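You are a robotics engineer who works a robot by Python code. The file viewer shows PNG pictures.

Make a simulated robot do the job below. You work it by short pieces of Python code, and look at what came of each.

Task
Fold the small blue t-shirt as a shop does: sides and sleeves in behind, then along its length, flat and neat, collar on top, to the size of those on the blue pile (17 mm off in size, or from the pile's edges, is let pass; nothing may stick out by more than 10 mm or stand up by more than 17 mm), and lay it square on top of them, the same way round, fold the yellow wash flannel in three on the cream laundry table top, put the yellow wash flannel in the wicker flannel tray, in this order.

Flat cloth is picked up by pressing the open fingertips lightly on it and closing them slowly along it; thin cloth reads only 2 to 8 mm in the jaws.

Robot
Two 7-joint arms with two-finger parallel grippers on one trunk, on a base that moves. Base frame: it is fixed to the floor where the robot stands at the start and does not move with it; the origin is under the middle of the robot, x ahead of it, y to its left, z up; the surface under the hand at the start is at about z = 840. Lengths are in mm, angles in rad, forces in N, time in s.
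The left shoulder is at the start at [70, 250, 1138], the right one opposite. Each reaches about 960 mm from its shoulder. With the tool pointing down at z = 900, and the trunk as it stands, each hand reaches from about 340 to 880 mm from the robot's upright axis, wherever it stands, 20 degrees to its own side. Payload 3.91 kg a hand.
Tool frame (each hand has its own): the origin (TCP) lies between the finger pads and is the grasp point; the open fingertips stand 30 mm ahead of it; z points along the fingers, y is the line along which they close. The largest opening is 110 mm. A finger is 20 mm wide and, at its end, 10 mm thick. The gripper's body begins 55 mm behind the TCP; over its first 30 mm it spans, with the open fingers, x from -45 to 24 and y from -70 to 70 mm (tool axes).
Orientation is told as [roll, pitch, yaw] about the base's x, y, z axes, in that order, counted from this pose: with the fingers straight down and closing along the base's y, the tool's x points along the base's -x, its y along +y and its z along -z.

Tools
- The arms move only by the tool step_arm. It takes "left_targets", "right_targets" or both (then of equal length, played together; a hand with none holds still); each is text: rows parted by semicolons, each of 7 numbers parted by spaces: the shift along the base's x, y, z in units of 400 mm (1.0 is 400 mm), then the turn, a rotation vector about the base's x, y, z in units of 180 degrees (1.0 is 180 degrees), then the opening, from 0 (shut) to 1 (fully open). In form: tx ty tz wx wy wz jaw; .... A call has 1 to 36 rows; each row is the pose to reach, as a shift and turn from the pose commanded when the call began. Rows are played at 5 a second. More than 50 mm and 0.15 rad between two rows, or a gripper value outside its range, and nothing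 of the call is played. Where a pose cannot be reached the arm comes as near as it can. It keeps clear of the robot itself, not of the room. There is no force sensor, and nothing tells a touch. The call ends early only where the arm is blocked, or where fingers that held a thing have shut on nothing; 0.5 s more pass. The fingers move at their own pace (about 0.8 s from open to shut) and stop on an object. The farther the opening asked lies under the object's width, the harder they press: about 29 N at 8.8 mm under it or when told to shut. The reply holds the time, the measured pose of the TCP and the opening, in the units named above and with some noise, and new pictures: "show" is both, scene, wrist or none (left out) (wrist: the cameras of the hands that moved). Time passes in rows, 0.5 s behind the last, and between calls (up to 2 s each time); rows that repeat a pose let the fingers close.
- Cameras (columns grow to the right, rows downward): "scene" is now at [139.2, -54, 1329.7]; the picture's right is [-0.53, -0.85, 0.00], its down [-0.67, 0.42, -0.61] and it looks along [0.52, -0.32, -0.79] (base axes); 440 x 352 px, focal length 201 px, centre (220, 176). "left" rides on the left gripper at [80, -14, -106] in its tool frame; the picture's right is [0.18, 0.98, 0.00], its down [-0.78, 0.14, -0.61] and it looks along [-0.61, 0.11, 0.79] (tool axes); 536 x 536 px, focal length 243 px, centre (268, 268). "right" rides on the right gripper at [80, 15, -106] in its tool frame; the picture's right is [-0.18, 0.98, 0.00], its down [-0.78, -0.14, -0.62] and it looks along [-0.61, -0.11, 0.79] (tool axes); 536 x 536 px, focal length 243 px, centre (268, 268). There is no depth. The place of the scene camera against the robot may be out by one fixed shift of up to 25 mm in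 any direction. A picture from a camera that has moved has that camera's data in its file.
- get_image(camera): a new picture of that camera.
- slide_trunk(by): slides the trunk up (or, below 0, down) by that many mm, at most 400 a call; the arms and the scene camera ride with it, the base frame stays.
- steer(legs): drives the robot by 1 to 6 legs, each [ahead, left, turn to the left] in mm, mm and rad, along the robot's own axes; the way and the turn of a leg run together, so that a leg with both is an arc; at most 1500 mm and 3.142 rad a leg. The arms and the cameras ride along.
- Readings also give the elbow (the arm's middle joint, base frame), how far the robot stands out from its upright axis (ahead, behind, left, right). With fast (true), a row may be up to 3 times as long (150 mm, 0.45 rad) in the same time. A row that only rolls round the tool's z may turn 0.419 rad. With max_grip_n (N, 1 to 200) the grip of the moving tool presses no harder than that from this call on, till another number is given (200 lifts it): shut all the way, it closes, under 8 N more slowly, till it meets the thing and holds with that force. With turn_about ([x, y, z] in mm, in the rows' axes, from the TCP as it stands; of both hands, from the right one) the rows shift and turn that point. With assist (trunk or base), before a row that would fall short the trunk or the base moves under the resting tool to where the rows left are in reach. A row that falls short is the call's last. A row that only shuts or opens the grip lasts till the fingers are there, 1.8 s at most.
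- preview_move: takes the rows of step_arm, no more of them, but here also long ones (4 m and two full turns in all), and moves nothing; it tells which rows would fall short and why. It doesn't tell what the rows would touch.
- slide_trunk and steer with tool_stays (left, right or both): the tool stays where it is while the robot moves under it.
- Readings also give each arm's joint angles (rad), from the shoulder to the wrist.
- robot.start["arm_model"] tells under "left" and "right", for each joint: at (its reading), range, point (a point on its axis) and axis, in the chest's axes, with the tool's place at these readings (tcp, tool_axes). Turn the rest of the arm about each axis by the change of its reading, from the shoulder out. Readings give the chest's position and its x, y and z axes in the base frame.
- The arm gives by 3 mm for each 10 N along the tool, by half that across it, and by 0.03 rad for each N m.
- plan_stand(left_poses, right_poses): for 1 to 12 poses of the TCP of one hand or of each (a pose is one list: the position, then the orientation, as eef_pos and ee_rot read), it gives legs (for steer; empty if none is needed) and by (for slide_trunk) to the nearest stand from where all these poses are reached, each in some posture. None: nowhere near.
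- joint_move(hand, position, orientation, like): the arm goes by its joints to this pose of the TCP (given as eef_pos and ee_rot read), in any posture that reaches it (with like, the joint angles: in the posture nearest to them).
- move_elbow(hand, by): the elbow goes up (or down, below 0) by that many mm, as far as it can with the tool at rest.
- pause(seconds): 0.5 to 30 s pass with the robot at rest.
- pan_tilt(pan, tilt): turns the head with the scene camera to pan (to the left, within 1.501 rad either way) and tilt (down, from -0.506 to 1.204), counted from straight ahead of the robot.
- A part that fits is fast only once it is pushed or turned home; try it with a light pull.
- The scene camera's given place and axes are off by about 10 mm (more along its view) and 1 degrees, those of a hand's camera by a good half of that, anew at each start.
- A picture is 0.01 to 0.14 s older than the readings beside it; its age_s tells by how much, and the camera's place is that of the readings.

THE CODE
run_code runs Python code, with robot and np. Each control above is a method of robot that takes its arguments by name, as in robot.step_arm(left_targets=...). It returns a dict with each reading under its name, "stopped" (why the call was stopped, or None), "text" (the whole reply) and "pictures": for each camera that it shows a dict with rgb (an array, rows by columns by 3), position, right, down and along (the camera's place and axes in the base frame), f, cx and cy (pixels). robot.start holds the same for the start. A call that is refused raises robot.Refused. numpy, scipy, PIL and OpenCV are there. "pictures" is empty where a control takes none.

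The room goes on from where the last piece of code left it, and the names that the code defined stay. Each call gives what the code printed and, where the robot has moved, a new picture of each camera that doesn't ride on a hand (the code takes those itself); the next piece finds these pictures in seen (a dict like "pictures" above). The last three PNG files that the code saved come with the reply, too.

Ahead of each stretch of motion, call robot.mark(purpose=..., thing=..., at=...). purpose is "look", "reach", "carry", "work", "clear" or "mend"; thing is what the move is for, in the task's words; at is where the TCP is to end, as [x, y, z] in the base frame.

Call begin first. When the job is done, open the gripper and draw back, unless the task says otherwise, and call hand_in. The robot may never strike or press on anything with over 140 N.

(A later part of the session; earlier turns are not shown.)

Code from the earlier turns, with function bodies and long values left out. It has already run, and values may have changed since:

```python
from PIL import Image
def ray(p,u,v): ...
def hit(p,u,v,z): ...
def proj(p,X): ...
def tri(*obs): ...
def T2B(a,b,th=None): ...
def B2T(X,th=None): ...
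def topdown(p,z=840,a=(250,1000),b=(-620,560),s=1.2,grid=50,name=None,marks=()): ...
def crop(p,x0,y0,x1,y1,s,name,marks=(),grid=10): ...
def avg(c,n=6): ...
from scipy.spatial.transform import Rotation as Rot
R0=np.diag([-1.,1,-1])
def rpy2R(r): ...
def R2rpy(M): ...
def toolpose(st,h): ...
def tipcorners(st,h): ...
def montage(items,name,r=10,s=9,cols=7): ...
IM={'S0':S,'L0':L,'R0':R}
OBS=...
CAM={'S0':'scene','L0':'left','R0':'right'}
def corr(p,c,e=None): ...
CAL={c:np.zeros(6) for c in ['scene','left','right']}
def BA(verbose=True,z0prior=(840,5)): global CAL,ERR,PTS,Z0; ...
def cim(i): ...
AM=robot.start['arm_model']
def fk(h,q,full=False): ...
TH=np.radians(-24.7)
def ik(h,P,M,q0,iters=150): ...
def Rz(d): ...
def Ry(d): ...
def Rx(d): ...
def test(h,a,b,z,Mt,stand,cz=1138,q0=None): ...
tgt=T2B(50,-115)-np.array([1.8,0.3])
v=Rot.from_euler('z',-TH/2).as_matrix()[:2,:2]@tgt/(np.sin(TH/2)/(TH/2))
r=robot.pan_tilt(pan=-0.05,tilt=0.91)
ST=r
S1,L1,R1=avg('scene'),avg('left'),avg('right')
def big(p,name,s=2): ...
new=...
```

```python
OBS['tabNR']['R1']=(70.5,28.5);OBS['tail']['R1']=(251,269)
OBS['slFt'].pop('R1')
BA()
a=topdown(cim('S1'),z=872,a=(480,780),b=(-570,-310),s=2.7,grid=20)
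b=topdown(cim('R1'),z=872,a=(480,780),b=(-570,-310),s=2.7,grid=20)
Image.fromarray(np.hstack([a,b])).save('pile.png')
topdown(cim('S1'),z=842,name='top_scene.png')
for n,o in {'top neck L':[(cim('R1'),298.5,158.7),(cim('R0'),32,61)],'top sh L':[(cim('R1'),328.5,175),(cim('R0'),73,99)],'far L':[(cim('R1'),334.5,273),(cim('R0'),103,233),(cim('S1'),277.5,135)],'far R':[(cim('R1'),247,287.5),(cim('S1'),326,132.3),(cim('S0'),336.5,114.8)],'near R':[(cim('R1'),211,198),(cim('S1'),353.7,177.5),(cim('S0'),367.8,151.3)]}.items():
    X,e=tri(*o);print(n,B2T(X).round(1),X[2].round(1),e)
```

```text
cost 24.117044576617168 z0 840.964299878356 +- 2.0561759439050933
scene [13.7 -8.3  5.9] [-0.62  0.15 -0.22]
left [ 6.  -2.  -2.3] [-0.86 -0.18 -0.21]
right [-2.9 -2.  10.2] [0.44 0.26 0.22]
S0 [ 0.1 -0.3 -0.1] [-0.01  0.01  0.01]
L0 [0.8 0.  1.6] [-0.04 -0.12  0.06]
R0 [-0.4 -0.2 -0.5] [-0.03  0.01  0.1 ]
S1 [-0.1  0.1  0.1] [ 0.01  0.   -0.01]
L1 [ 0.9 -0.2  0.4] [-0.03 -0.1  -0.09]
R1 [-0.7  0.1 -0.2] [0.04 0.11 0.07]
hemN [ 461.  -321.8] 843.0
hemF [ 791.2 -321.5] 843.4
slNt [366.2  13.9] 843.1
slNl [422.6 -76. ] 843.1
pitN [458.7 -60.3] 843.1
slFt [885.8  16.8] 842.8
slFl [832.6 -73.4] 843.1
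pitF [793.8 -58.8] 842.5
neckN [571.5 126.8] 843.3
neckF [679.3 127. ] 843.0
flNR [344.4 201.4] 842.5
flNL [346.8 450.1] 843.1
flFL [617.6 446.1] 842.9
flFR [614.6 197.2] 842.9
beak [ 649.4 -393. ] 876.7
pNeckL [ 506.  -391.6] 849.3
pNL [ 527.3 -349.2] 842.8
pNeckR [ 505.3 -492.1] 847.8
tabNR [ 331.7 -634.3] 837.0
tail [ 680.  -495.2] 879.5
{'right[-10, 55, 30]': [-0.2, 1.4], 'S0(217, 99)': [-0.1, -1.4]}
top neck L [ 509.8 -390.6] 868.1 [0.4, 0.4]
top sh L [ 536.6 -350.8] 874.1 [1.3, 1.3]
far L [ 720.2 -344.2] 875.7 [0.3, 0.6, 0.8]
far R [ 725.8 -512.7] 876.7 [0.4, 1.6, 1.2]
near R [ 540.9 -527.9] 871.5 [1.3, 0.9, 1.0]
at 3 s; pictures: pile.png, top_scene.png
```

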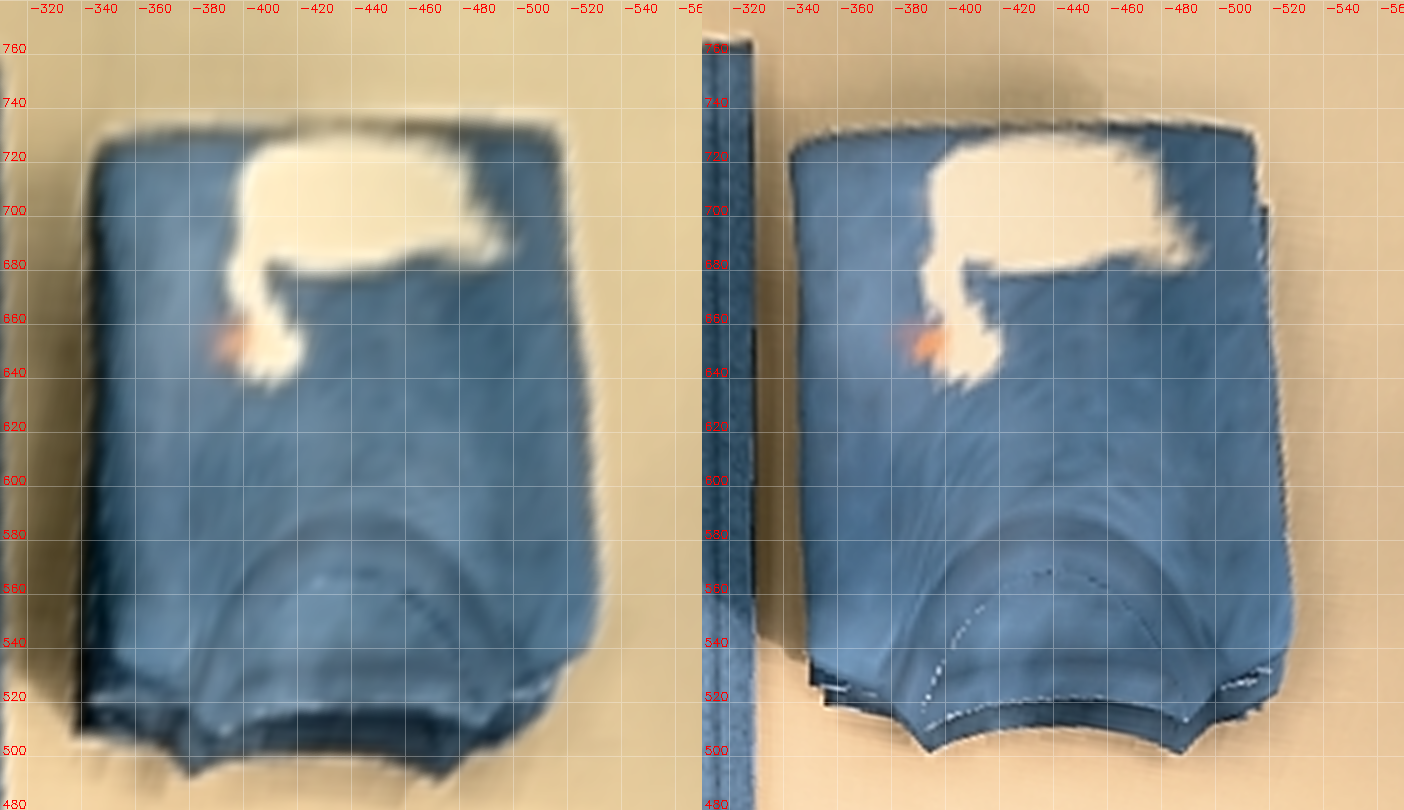

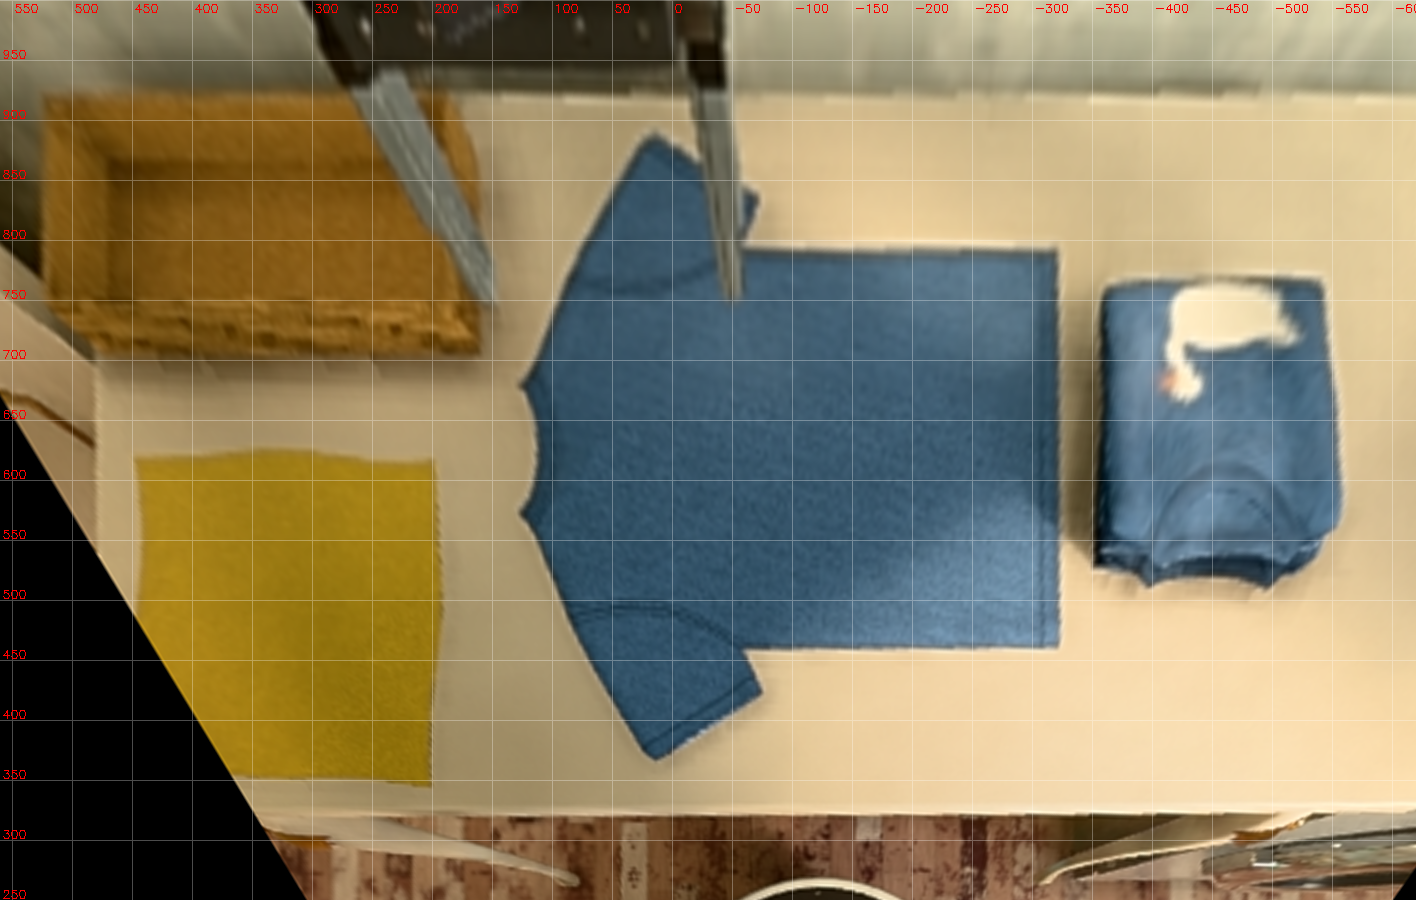

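```python
from scipy.spatial.transform import Slerp
H=('left','right')
QT=Rot.from_euler('z',TH).as_matrix()
def pose(a,b,z,Mt=np.eye(3),g=40):
    "fingertip point in table frame -> (tcp base, R base, gap)"
    M=QT@Mt@R0
    return (QT@np.array([a,b,z],float)-30*M[:,2],M,float(g))
def tipT(P,M): return QT.T@(P+30*M[:,2])
CMD={h:(*toolpose(ST,h),110.) for h in H}
def interp(p0,p1,t):
    dr=Rot.from_matrix(p1[1]@p0[1].T).as_rotvec()
    M=Rot.from_rotvec(dr*t).as_matrix()@p0[1]
    tip=(p0[0]+30*p0[1][:,2])*(1-t)+(p1[0]+30*p1[1][:,2])*t
    return (tip-30*M[:,2],M,p0[2]*(1-t)+p1[2]*t)
def seg(p0,p1,n,ease=False):
    ts=np.arange(1,n+1)/n
    if ease: ts=0.5*ts+0.5*(1-np.cos(np.pi*ts))/2
    return [interp(p0,p1,t) for t in ts]
def rows(h,ps):
    P0,M0,_=CMD[h];out=[]
    for P,M,g in ps:
        d=(P-P0)/400;w=Rot.from_matrix(M@M0.T).as_rotvec()/np.pi
        out.append(' '.join(f'{v:.5f}' for v in [*d,*w,min(1,max(0,g/110))]))
    return '; '.join(out)
def steps(h,ps):
    q=[CMD[h]]+list(ps)
    return max(np.linalg.norm(b[0]-a[0]) for a,b in zip(q,q[1:])),max(np.linalg.norm(Rot.from_matrix(b[1]@a[1].T).as_rotvec()) for a,b in zip(q,q[1:]))
def report(r):
    for h in H:
        P,M=toolpose(r,h)
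        print(h,'tip',tipT(P,M).round(1),'cmd',tipT(*CMD[h][:2]).round(1),'roterr',np.degrees(QT.T@Rot.from_matrix(M@CMD[h][1].T).as_rotvec()).round(1),'gap',r[h+'_finger_gap'],'q',np.round(r[h+'_joint angles'],2))
    print('t',r['t'],'stopped',r['stopped'],'chest',r['chest position'])
def prev(left=None,right=None):
    kw={}
    for h,ps in (('left',left),('right',right)):
        if ps is not None: kw[h+'_targets']=rows(h,ps);print(h,len(ps),np.round(steps(h,ps),3))
    r=robot.preview_move(**kw);print(r['text']);return r
def go(left=None,right=None,quiet=False,**k):
    global ST
    kw={}
    for h,ps in (('left',left),('right',right)):
        if ps is not None: kw[h+'_targets']=rows(h,ps)
    r=robot.step_arm(**kw,**k);ST=r
    for h,ps in (('left',left),('right',right)):
        if ps is not None: CMD[h]=ps[-1]
    if r['stopped']: print(r['text'])
    if not quiet: report(r)
    return r
def mark(purpose,thing,p): robot.mark(purpose=purpose,thing=thing,at=[round(float(v),1) for v in p[0]])
SH='small blue t-shirt'
pl=pose(400,-4,872,g=40);pr=pose(473,-289,872,g=40)
Lp=seg(CMD['left'],pl,9,True);Rp=seg(CMD['right'],pr,9,True)
prev(Lp,Rp)
```

```text
left 9 [31.378  0.002]
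right 9 [39.062  0.001]
every row is in reach
at 3 s; pictures: scene
```

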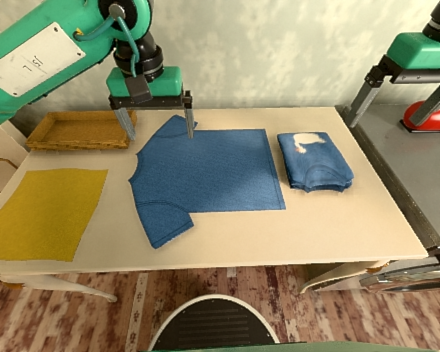

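```python
mark('reach',SH,pl)
go(Lp,Rp)
L2,R2=avg('left',4),avg('right',4)
big(L2,'left.png');big(R2,'right.png')
for n,p,h in (('L2',L2,'left'),('R2',R2,'right')):
    q=corr(p,CAL[h])
    print(n,{k:proj(q,X).round(1).tolist() for k,X in PTS.items() if (X-q['position'])@q['along']>10 and np.all(np.abs(proj(q,X)-268)<268)})
```

```text
left tip [399.   -4.  872.6] cmd [400.  -4. 872.] roterr [-0.3 -0.   0.2] gap 40.0 q [ 1.37  0.64 -1.53  2.4  -1.74  1.63 -1.4 ]
right tip [ 472.  -288.6  873.4] cmd [ 473. -289.  872.] roterr [-0.   0.2  0.1] gap 40.0 q [ 1.39  0.87 -1.51  2.29 -1.71  1.59 -1.72]
t 6.3 stopped None chest [-0.2, -126.4, 1138.6]
L2 {'hemF': [25.7, 403.0], 'slNt': [295.3, 179.1], 'slNl': [165.0, 229.4], 'pitN': [186.7, 267.8], 'slFt': [231.3, 437.2], 'slFl': [184.4, 424.1], 'pitF': [192.4, 416.1], 'neckN': [341.8, 359.2], 'neckF': [315.8, 396.8], 'flFL': [531.6, 397.5], 'flFR': [378.4, 380.8]}
R2 {'hemN': [220.4, 212.4], 'hemF': [285.3, 414.9], 'slFt': [503.9, 421.6], 'slFl': [453.1, 412.3], 'pitF': [471.7, 399.1], 'beak': [203.4, 398.6], 'pNeckL': [152.2, 281.6], 'pNL': [212.4, 288.2], 'pNeckR': [42.1, 296.3], 'tail': [128.7, 420.9]}
at 6 s; pictures: scene, left.png, right.png
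```

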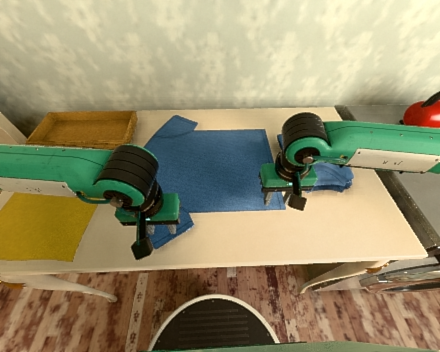

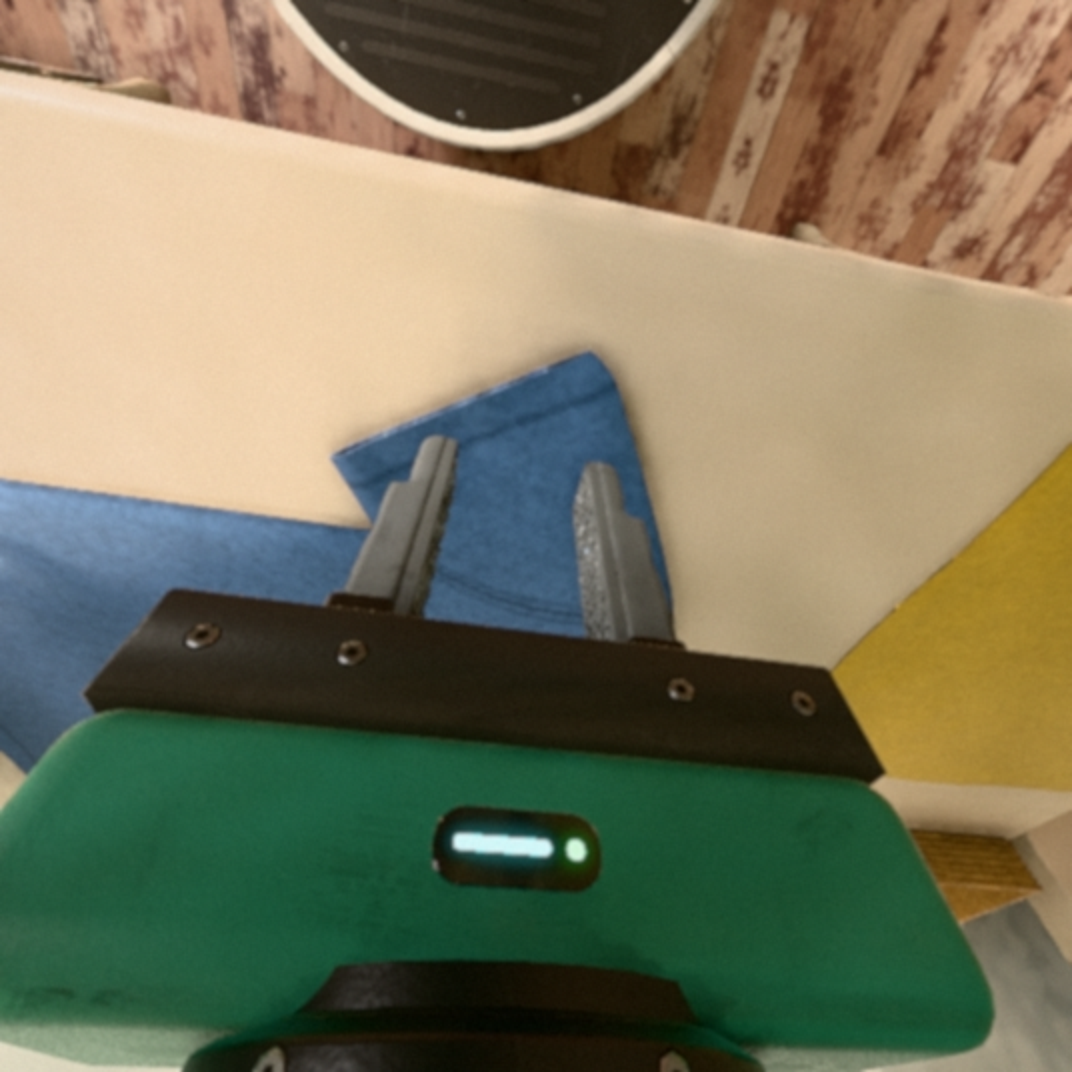

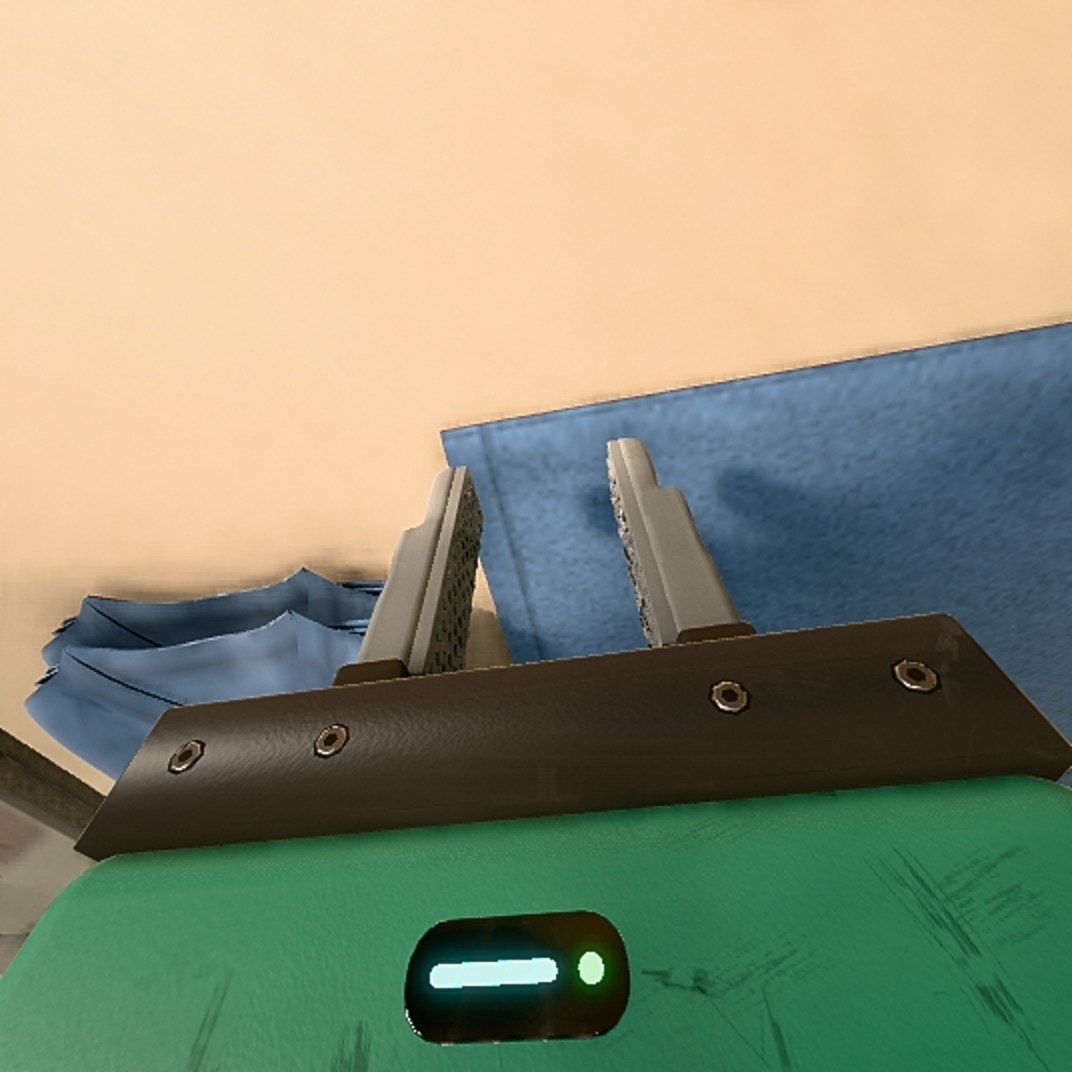

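```python
Lp=[pose(400,-4,z,g=40) for z in (860,850,844,841,839)]
Rp=[pose(474,-289,z,g=40) for z in (860,850,844,841,839)]
mark('reach',SH,Lp[-1])
go(Lp,Rp)
L3,R3=avg('left',3),avg('right',3)
def two(pl,pr,name,box=(110,110,430,340),s=2):
    Image.fromarray(np.hstack([crop(pl,*box,s,None,grid=0),crop(pr,*box,s,None,grid=0)])).save(name)
two(L3,R3,'w.png')
```

```text
left tip [398.7  -4.  844.3] cmd [400.  -4. 839.] roterr [-0.3 -0.1  0.1] gap 40.0 q [ 1.32  0.65 -1.58  2.38 -1.83  1.6  -1.42]
right tip [ 472.9 -288.4  845.5] cmd [ 474. -289.  839.] roterr [ 0.  -0.2  0. ] gap 40.0 q [ 1.34  0.87 -1.54  2.27 -1.79  1.55 -1.73]
t 7.5 stopped None chest [-1.9, -125.3, 1139.3]
at 8 s; pictures: scene, w.png
```

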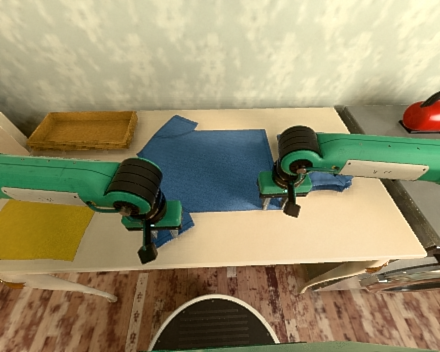

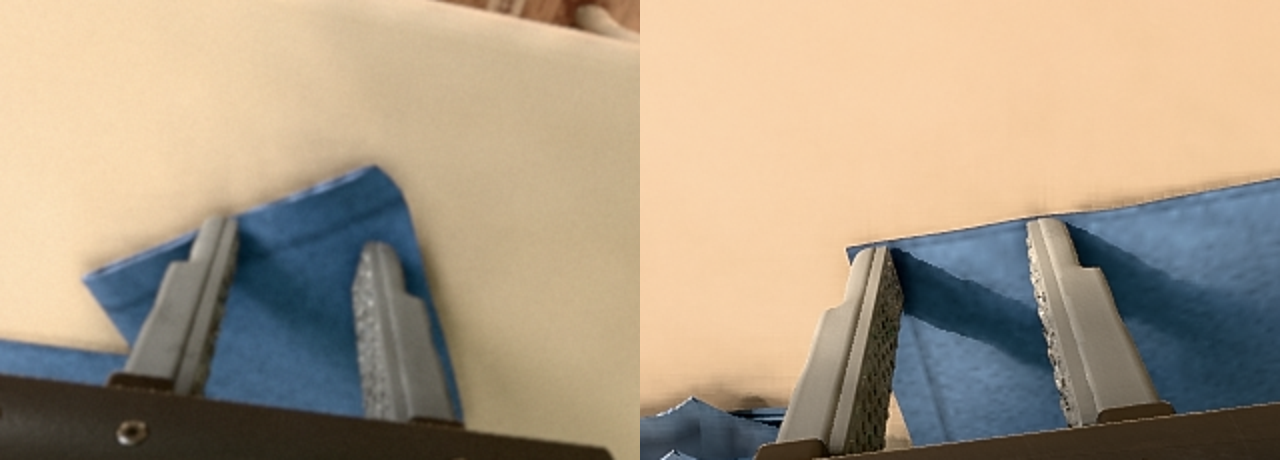

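```python
gs=[35,30,25,20,15,10,5,0,0]
Lp=[pose(400,-4,841.5,g=g) for g in gs]
Rp=[pose(474,-289+(40-max(g,5))/2,842.5,g=g) for g in gs]
mark('reach',SH,Lp[-1])
go(Lp,Rp)
def look(n=3,box=(60,60,480,340),s=None,name='w.png'):
    global Lc,Rc,Sc
    Lc,Rc,Sc=avg('left',n),avg('right',n),avg('scene',n)
    a=crop(Lc,*box,2,None,grid=0);b=crop(Rc,*box,2,None,grid=0)
    Image.fromarray(np.hstack([a,b])).save(name)
look()
```

```text
left tip [399.4  -4.3 844.3] cmd [400.   -4.  841.5] roterr [-0.3  0.1  0.1] gap 5.0 q [ 1.32  0.65 -1.58  2.38 -1.82  1.6  -1.42]
right tip [ 473.2 -271.6  845.9] cmd [ 474.  -271.5  842.5] roterr [-0.1 -0.2 -0.2] gap 5.2 q [ 1.34  0.82 -1.54  2.26 -1.78  1.57 -1.68]
t 14.7 stopped None chest [-0.7, -126.2, 1138.8]
at 15 s; pictures: scene, w.png
```

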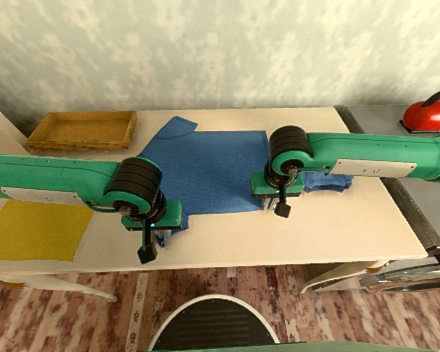

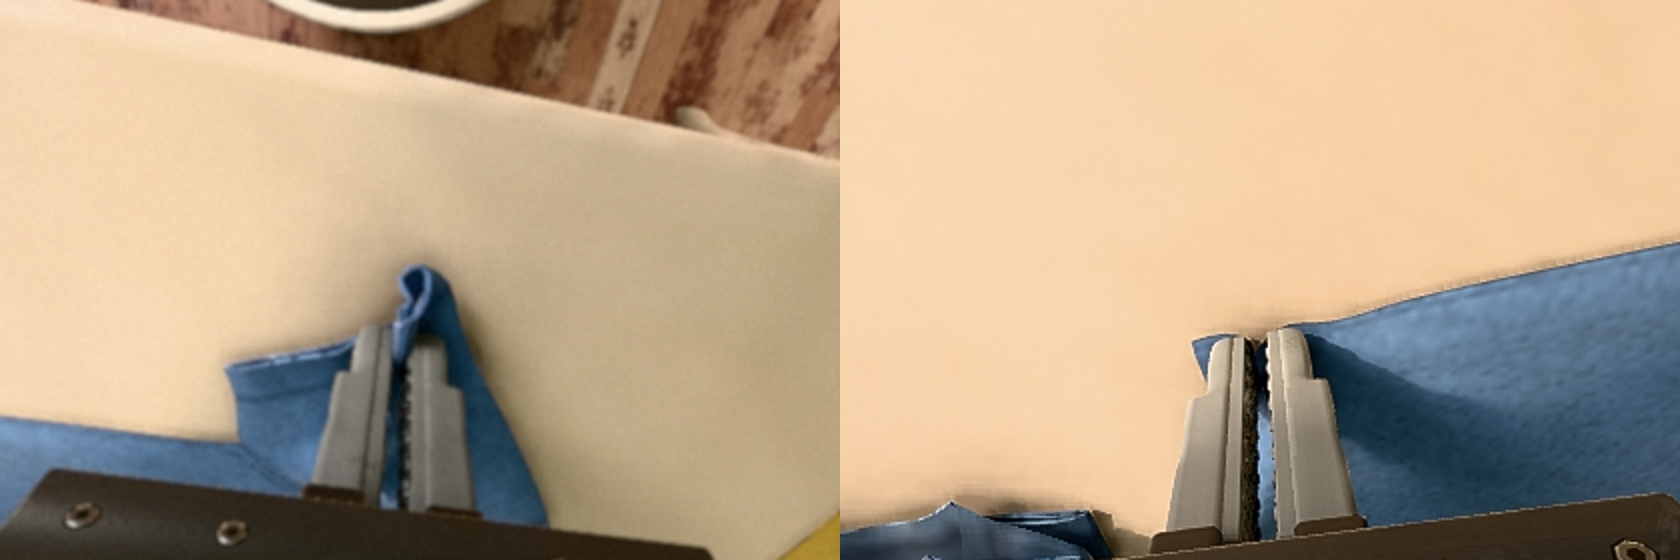

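```python
def cs(p,c='scene'): return corr(p,CAL[c])
orig=[B2T(PTS[k]) for k in ['hemN','hemF','slNt','slNl','pitN','slFt','slFl','pitF','neckN','neckF']]
def smap(p=None,z=843,name='top_scene.png',a=(330,930),b=(-420,200),s=1.8,marks=None,c='scene',grid=50):
    return topdown(cs(Sc if p is None else p,c),z=z,a=a,b=b,s=s,name=name,marks=orig if marks is None else marks,grid=grid)
smap();
```

```text
at 15 s; pictures: top_scene.png
```

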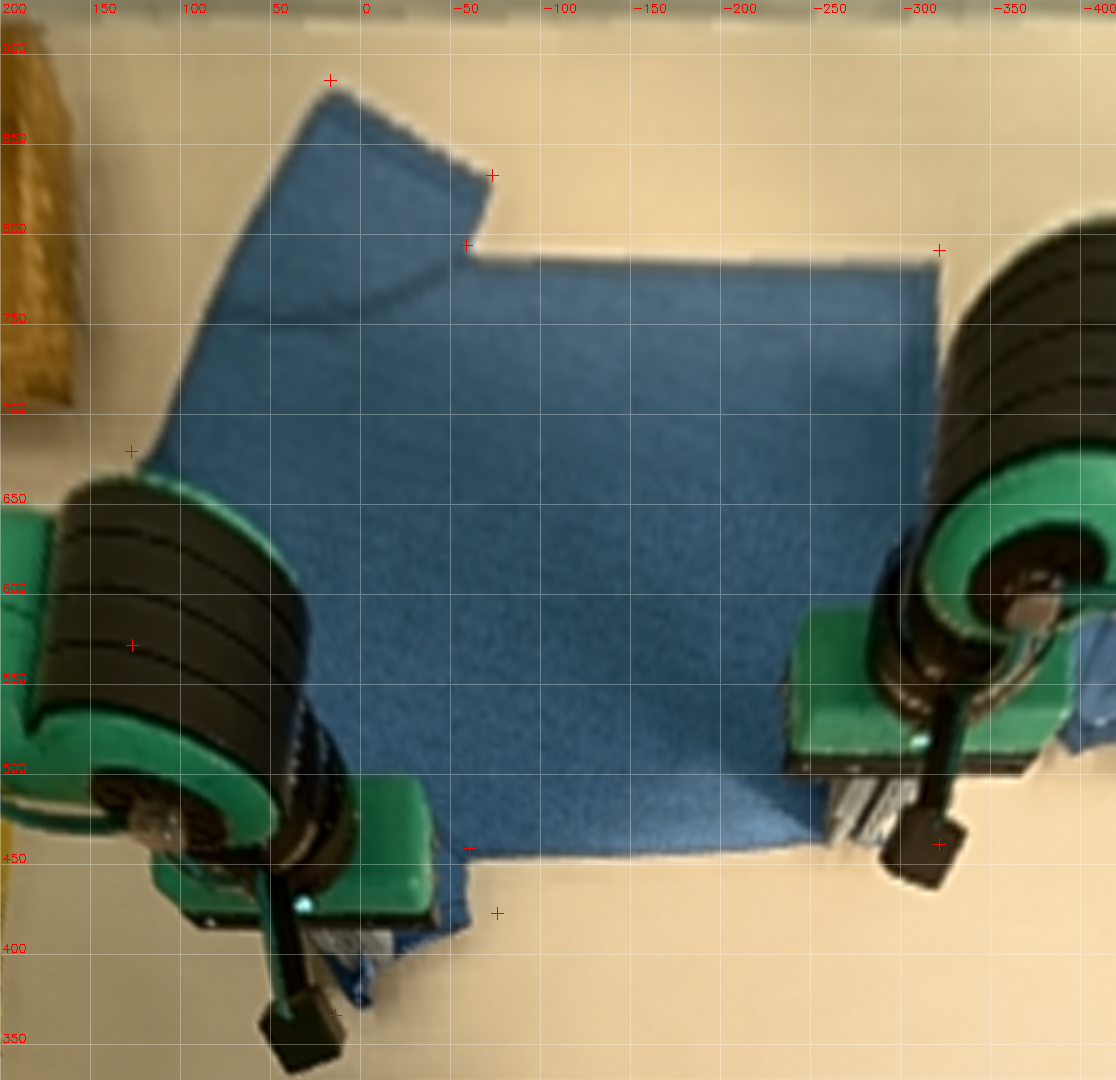

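```python
def arc(a0,a1,b0,b1,z0,z1,h,tilt0,tilt1,n,g=0,axis=Ry,base=np.eye(3)):
    out=[]
    for i in range(1,n+1):
        s=i/n;s=0.6*s+0.4*(1-np.cos(np.pi*s))/2;t=np.pi*s;u=(1-np.cos(t))/2
        w=min(1,s/0.75)
        out.append(pose(a0+(a1-a0)*u,b0+(b1-b0)*u,z0+(z1-z0)*s+h*np.sin(t),axis(tilt0+(tilt1-tilt0)*w)@base,g))
    return out
n=18
Lp=arc(400,655,-4,-4,845,864,95,0,45,n)
Rp=arc(474,580,-271.5,-271.5,846,862,42,0,45,n)
r=prev(Lp,Rp)
if 'every row' in r['text']:
    mark('work',SH,Lp[-1])
    go(Lp,Rp)
    look(box=(0,0,536,400));smap();
```

```text
left 18 [29.048  0.071]
right 18 [13.176  0.071]
every row is in reach
left tip [654.2  -3.2 864.9] cmd [655.  -4. 864.] roterr [ 0.1 -0.1  0.2] gap 3.6 q [ 1.53  0.19 -1.87  0.89 -0.92  1.93 -2.45]
right tip [ 579.1 -270.8  863.8] cmd [ 580.  -271.5  862. ] roterr [-0.2  0.   0.1] gap 5.2 q [ 1.52  0.5  -1.79  1.36 -0.98  1.84 -2.26]
t 18.7 stopped None chest [1.1, -126.9, 1138.7]
at 19 s; pictures: scene, top_scene.png
```

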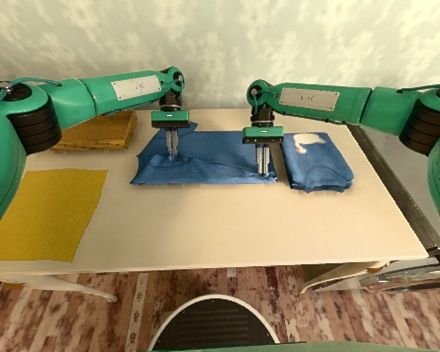

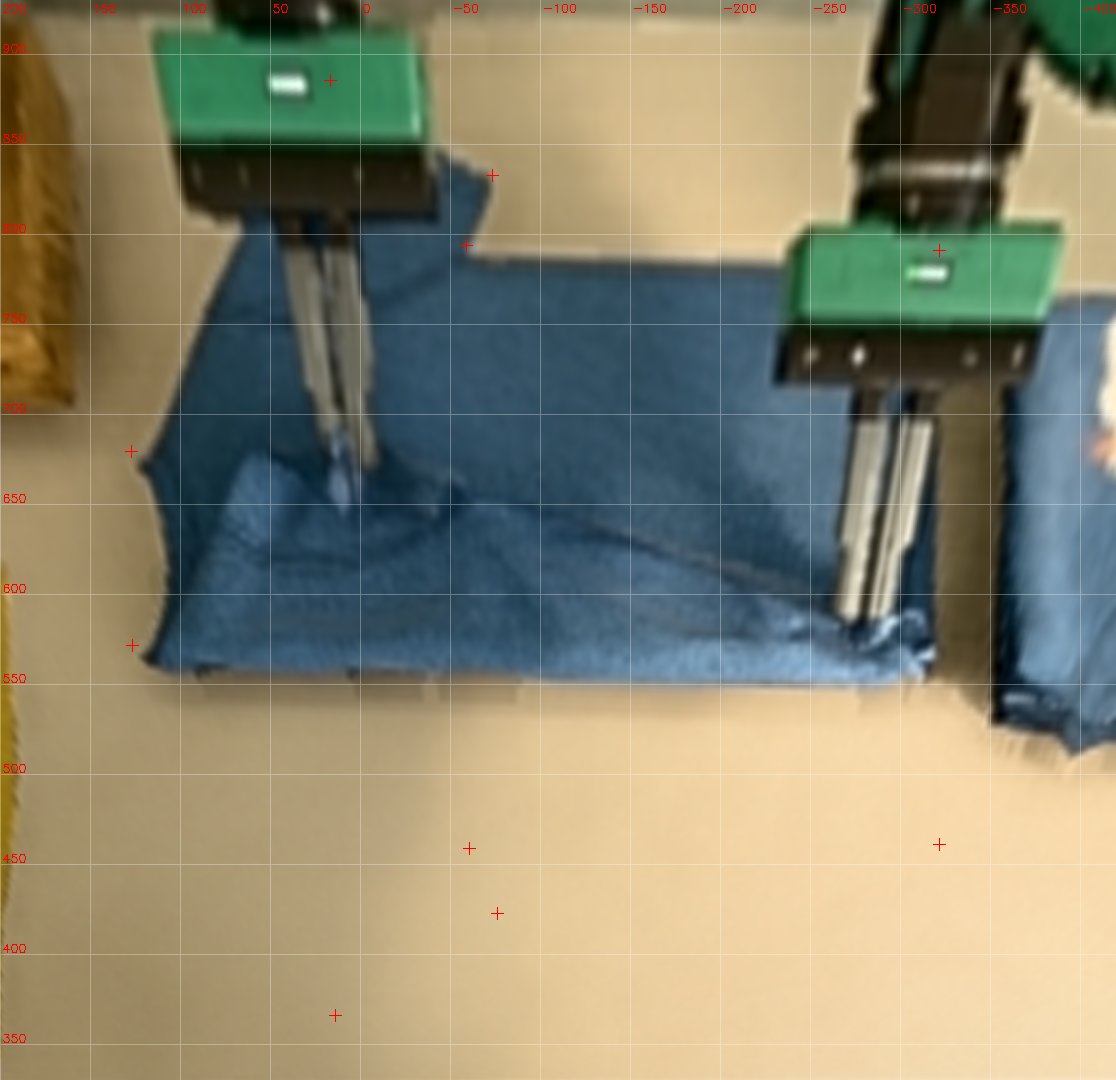

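```python
big(Lc,'left.png');big(Rc,'right.png');crop(Sc,115,110,305,200,7,'c1.png');
```

```text
at 19 s; pictures: left.png, right.png, c1.png
```

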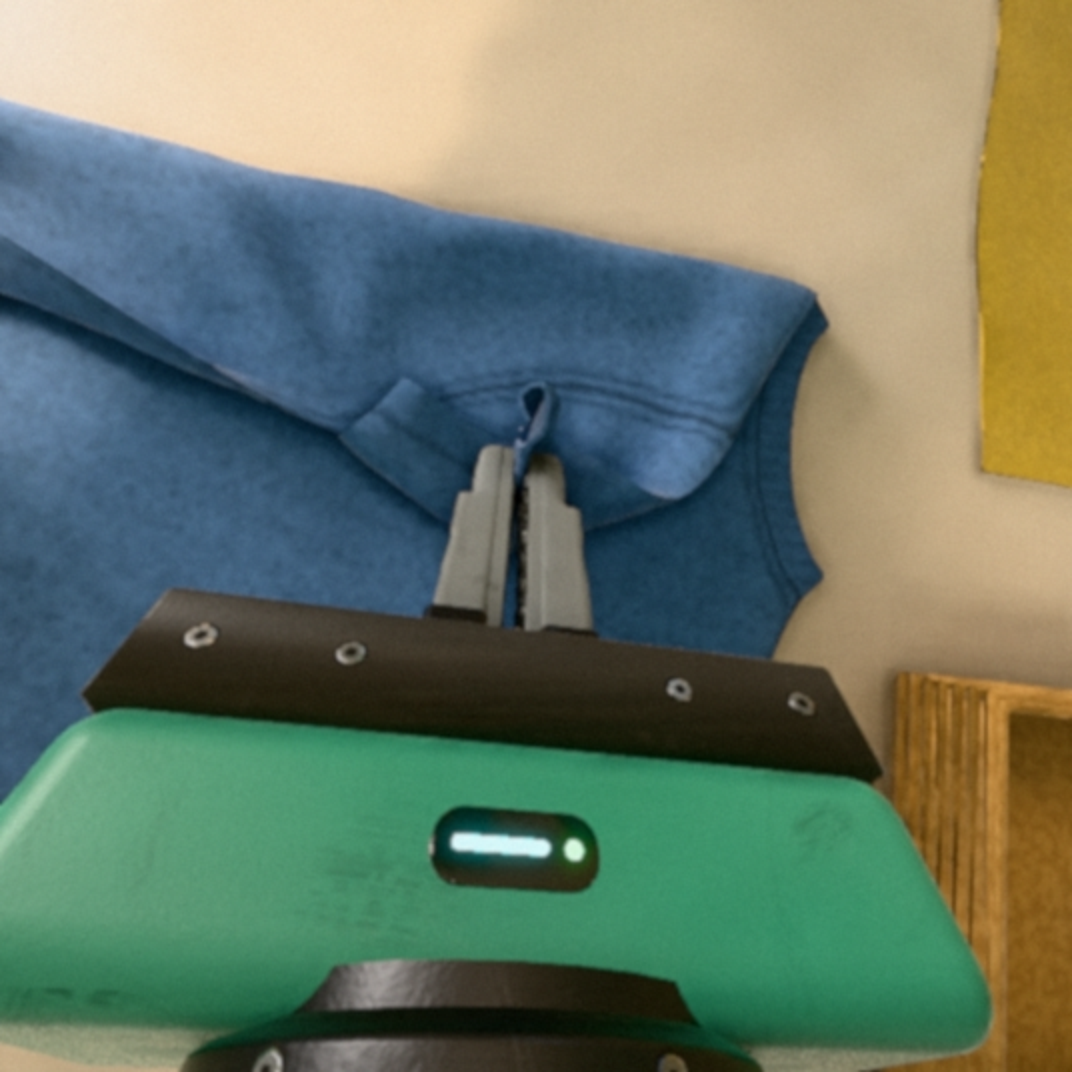

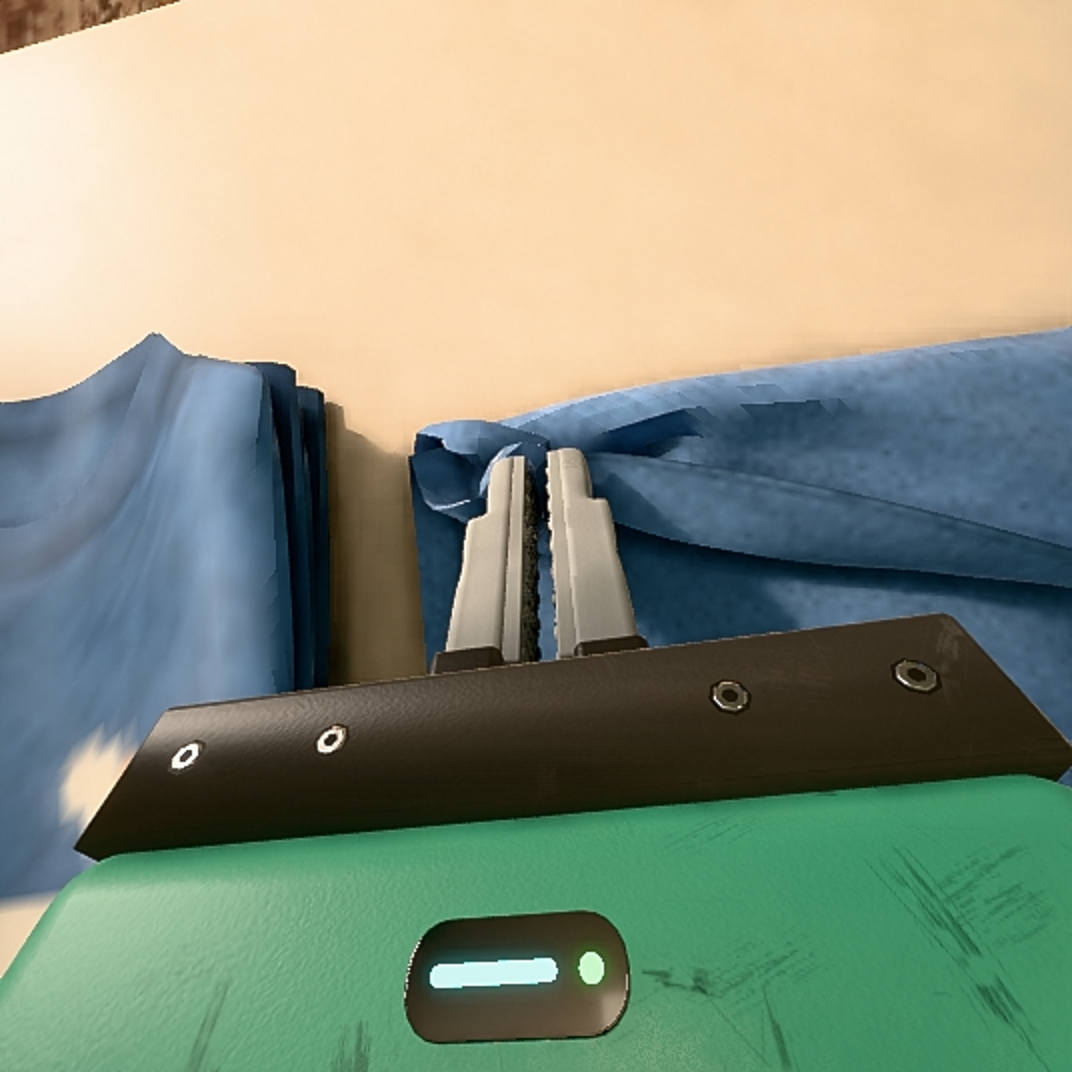

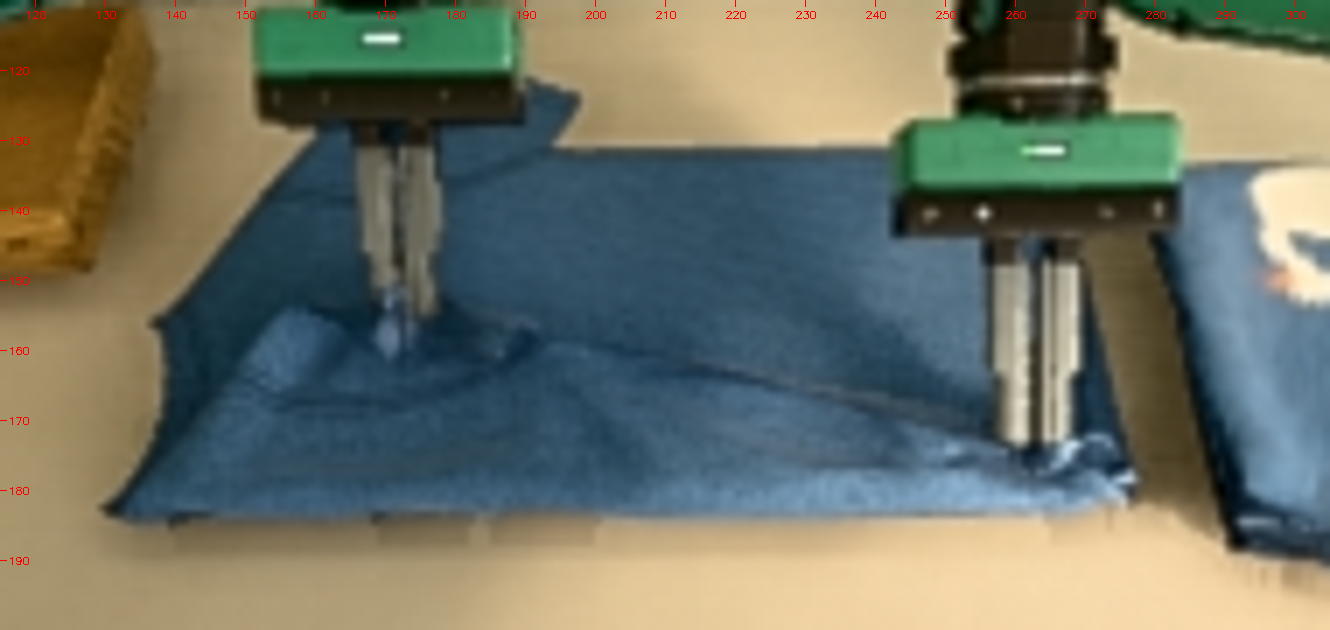

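```python
for tl in (60,70,80):
    print(tl)
    prev(seg(CMD['left'],pose(620,-4,900,Ry(tl),0),6),seg(CMD['right'],pose(560,-268,890,Ry(tl),0),6))
```

```text
60
left 6 [7.099 0.044]
right 6 [4.481 0.044]
every row is in reach
70
left 6 [6.4   0.073]
right 6 [3.695 0.073]
left hand would fall short: row 4, 5, 6 (row 4: joint 3, 6 at its end (1 is at the shoulder); short by 4.0 mm and 0.052 rad; no clear posture reaches the last pose from here; it does with the base 100.0 mm ahead and 0.0 to the left; it does with the tool turned by [-0.105, -0.244, 0.0] rad about the base axes; with assist the robot looks for a place from which the rows are in reach)
80
left 6 [5.973 0.102]
right 6 [3.198 0.102]
left hand would fall short: row 3, 4, 5, 6 (row 3: joint 3, 6 at its end (1 is at the shoulder); short by 3.0 mm and 0.087 rad; no clear posture reaches the last pose from here; it does with the base 100.0 mm ahead and 0.0 to the left; it does with the tool turned by [-0.227, -0.471, 0.0] rad about the base axes; with assist the robot looks for a place from which the rows are in reach)
right hand would fall short: row 6 (row 6: joint 3, 6 at its end (1 is at the shoulder); short by 3.0 mm and 0.122 rad; no clear posture reaches the last pose from here; it does with the base 100.0 mm ahead and 0.0 to the left; it does with the tool turned by [0.035, -0.017, -0.262] rad about the base axes; with assist the robot looks for a place from which the rows are in reach)
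at 19 s; pictures: scene
```

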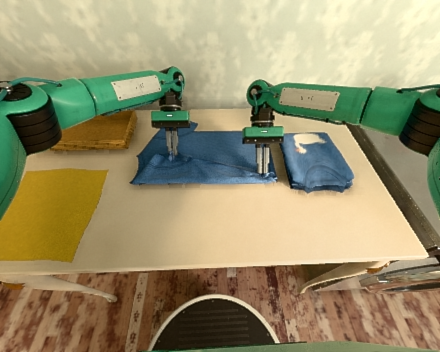

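```python
Lp=seg(CMD['left'],pose(622,-4,900,Ry(55),0),4)+seg(pose(622,-4,900,Ry(55),0),pose(598,-4,908,Ry(60),0),3)
Rp=seg(CMD['right'],pose(565,-269,884,Ry(60),0),4)+seg(pose(565,-269,884,Ry(60),0),pose(552,-268,888,Ry(70),0),3)
r=prev(Lp,Rp)
if 'every row' in r['text']:
    mark('mend',SH,Lp[-1])
    go(Lp,Rp)
    look(box=(0,0,536,400));smap();crop(Sc,115,110,305,200,7,'c1.png')
    two(Lc,Rc,'w.png',box=(60,60,480,400))
```

```text
left 7 [10.909  0.044]
right 7 [4.768 0.065]
every row is in reach
left tip [597.5  -3.7 909.4] cmd [598.  -4. 908.] roterr [-0.1 -0.   0.2] gap 3.6 q [ 1.64  0.2  -2.1   1.02 -0.55  2.   -2.42]
right tip [ 550.9 -267.5  889.5] cmd [ 552. -268.  888.] roterr [-0.1  0.  -0.1] gap 5.2 q [ 1.62  0.35 -2.17  1.19 -0.49  2.   -2.41]
t 20.6 stopped None chest [1.3, -126.7, 1139.3]
at 21 s; pictures: scene, top_scene.png, c1.png, w.png
```

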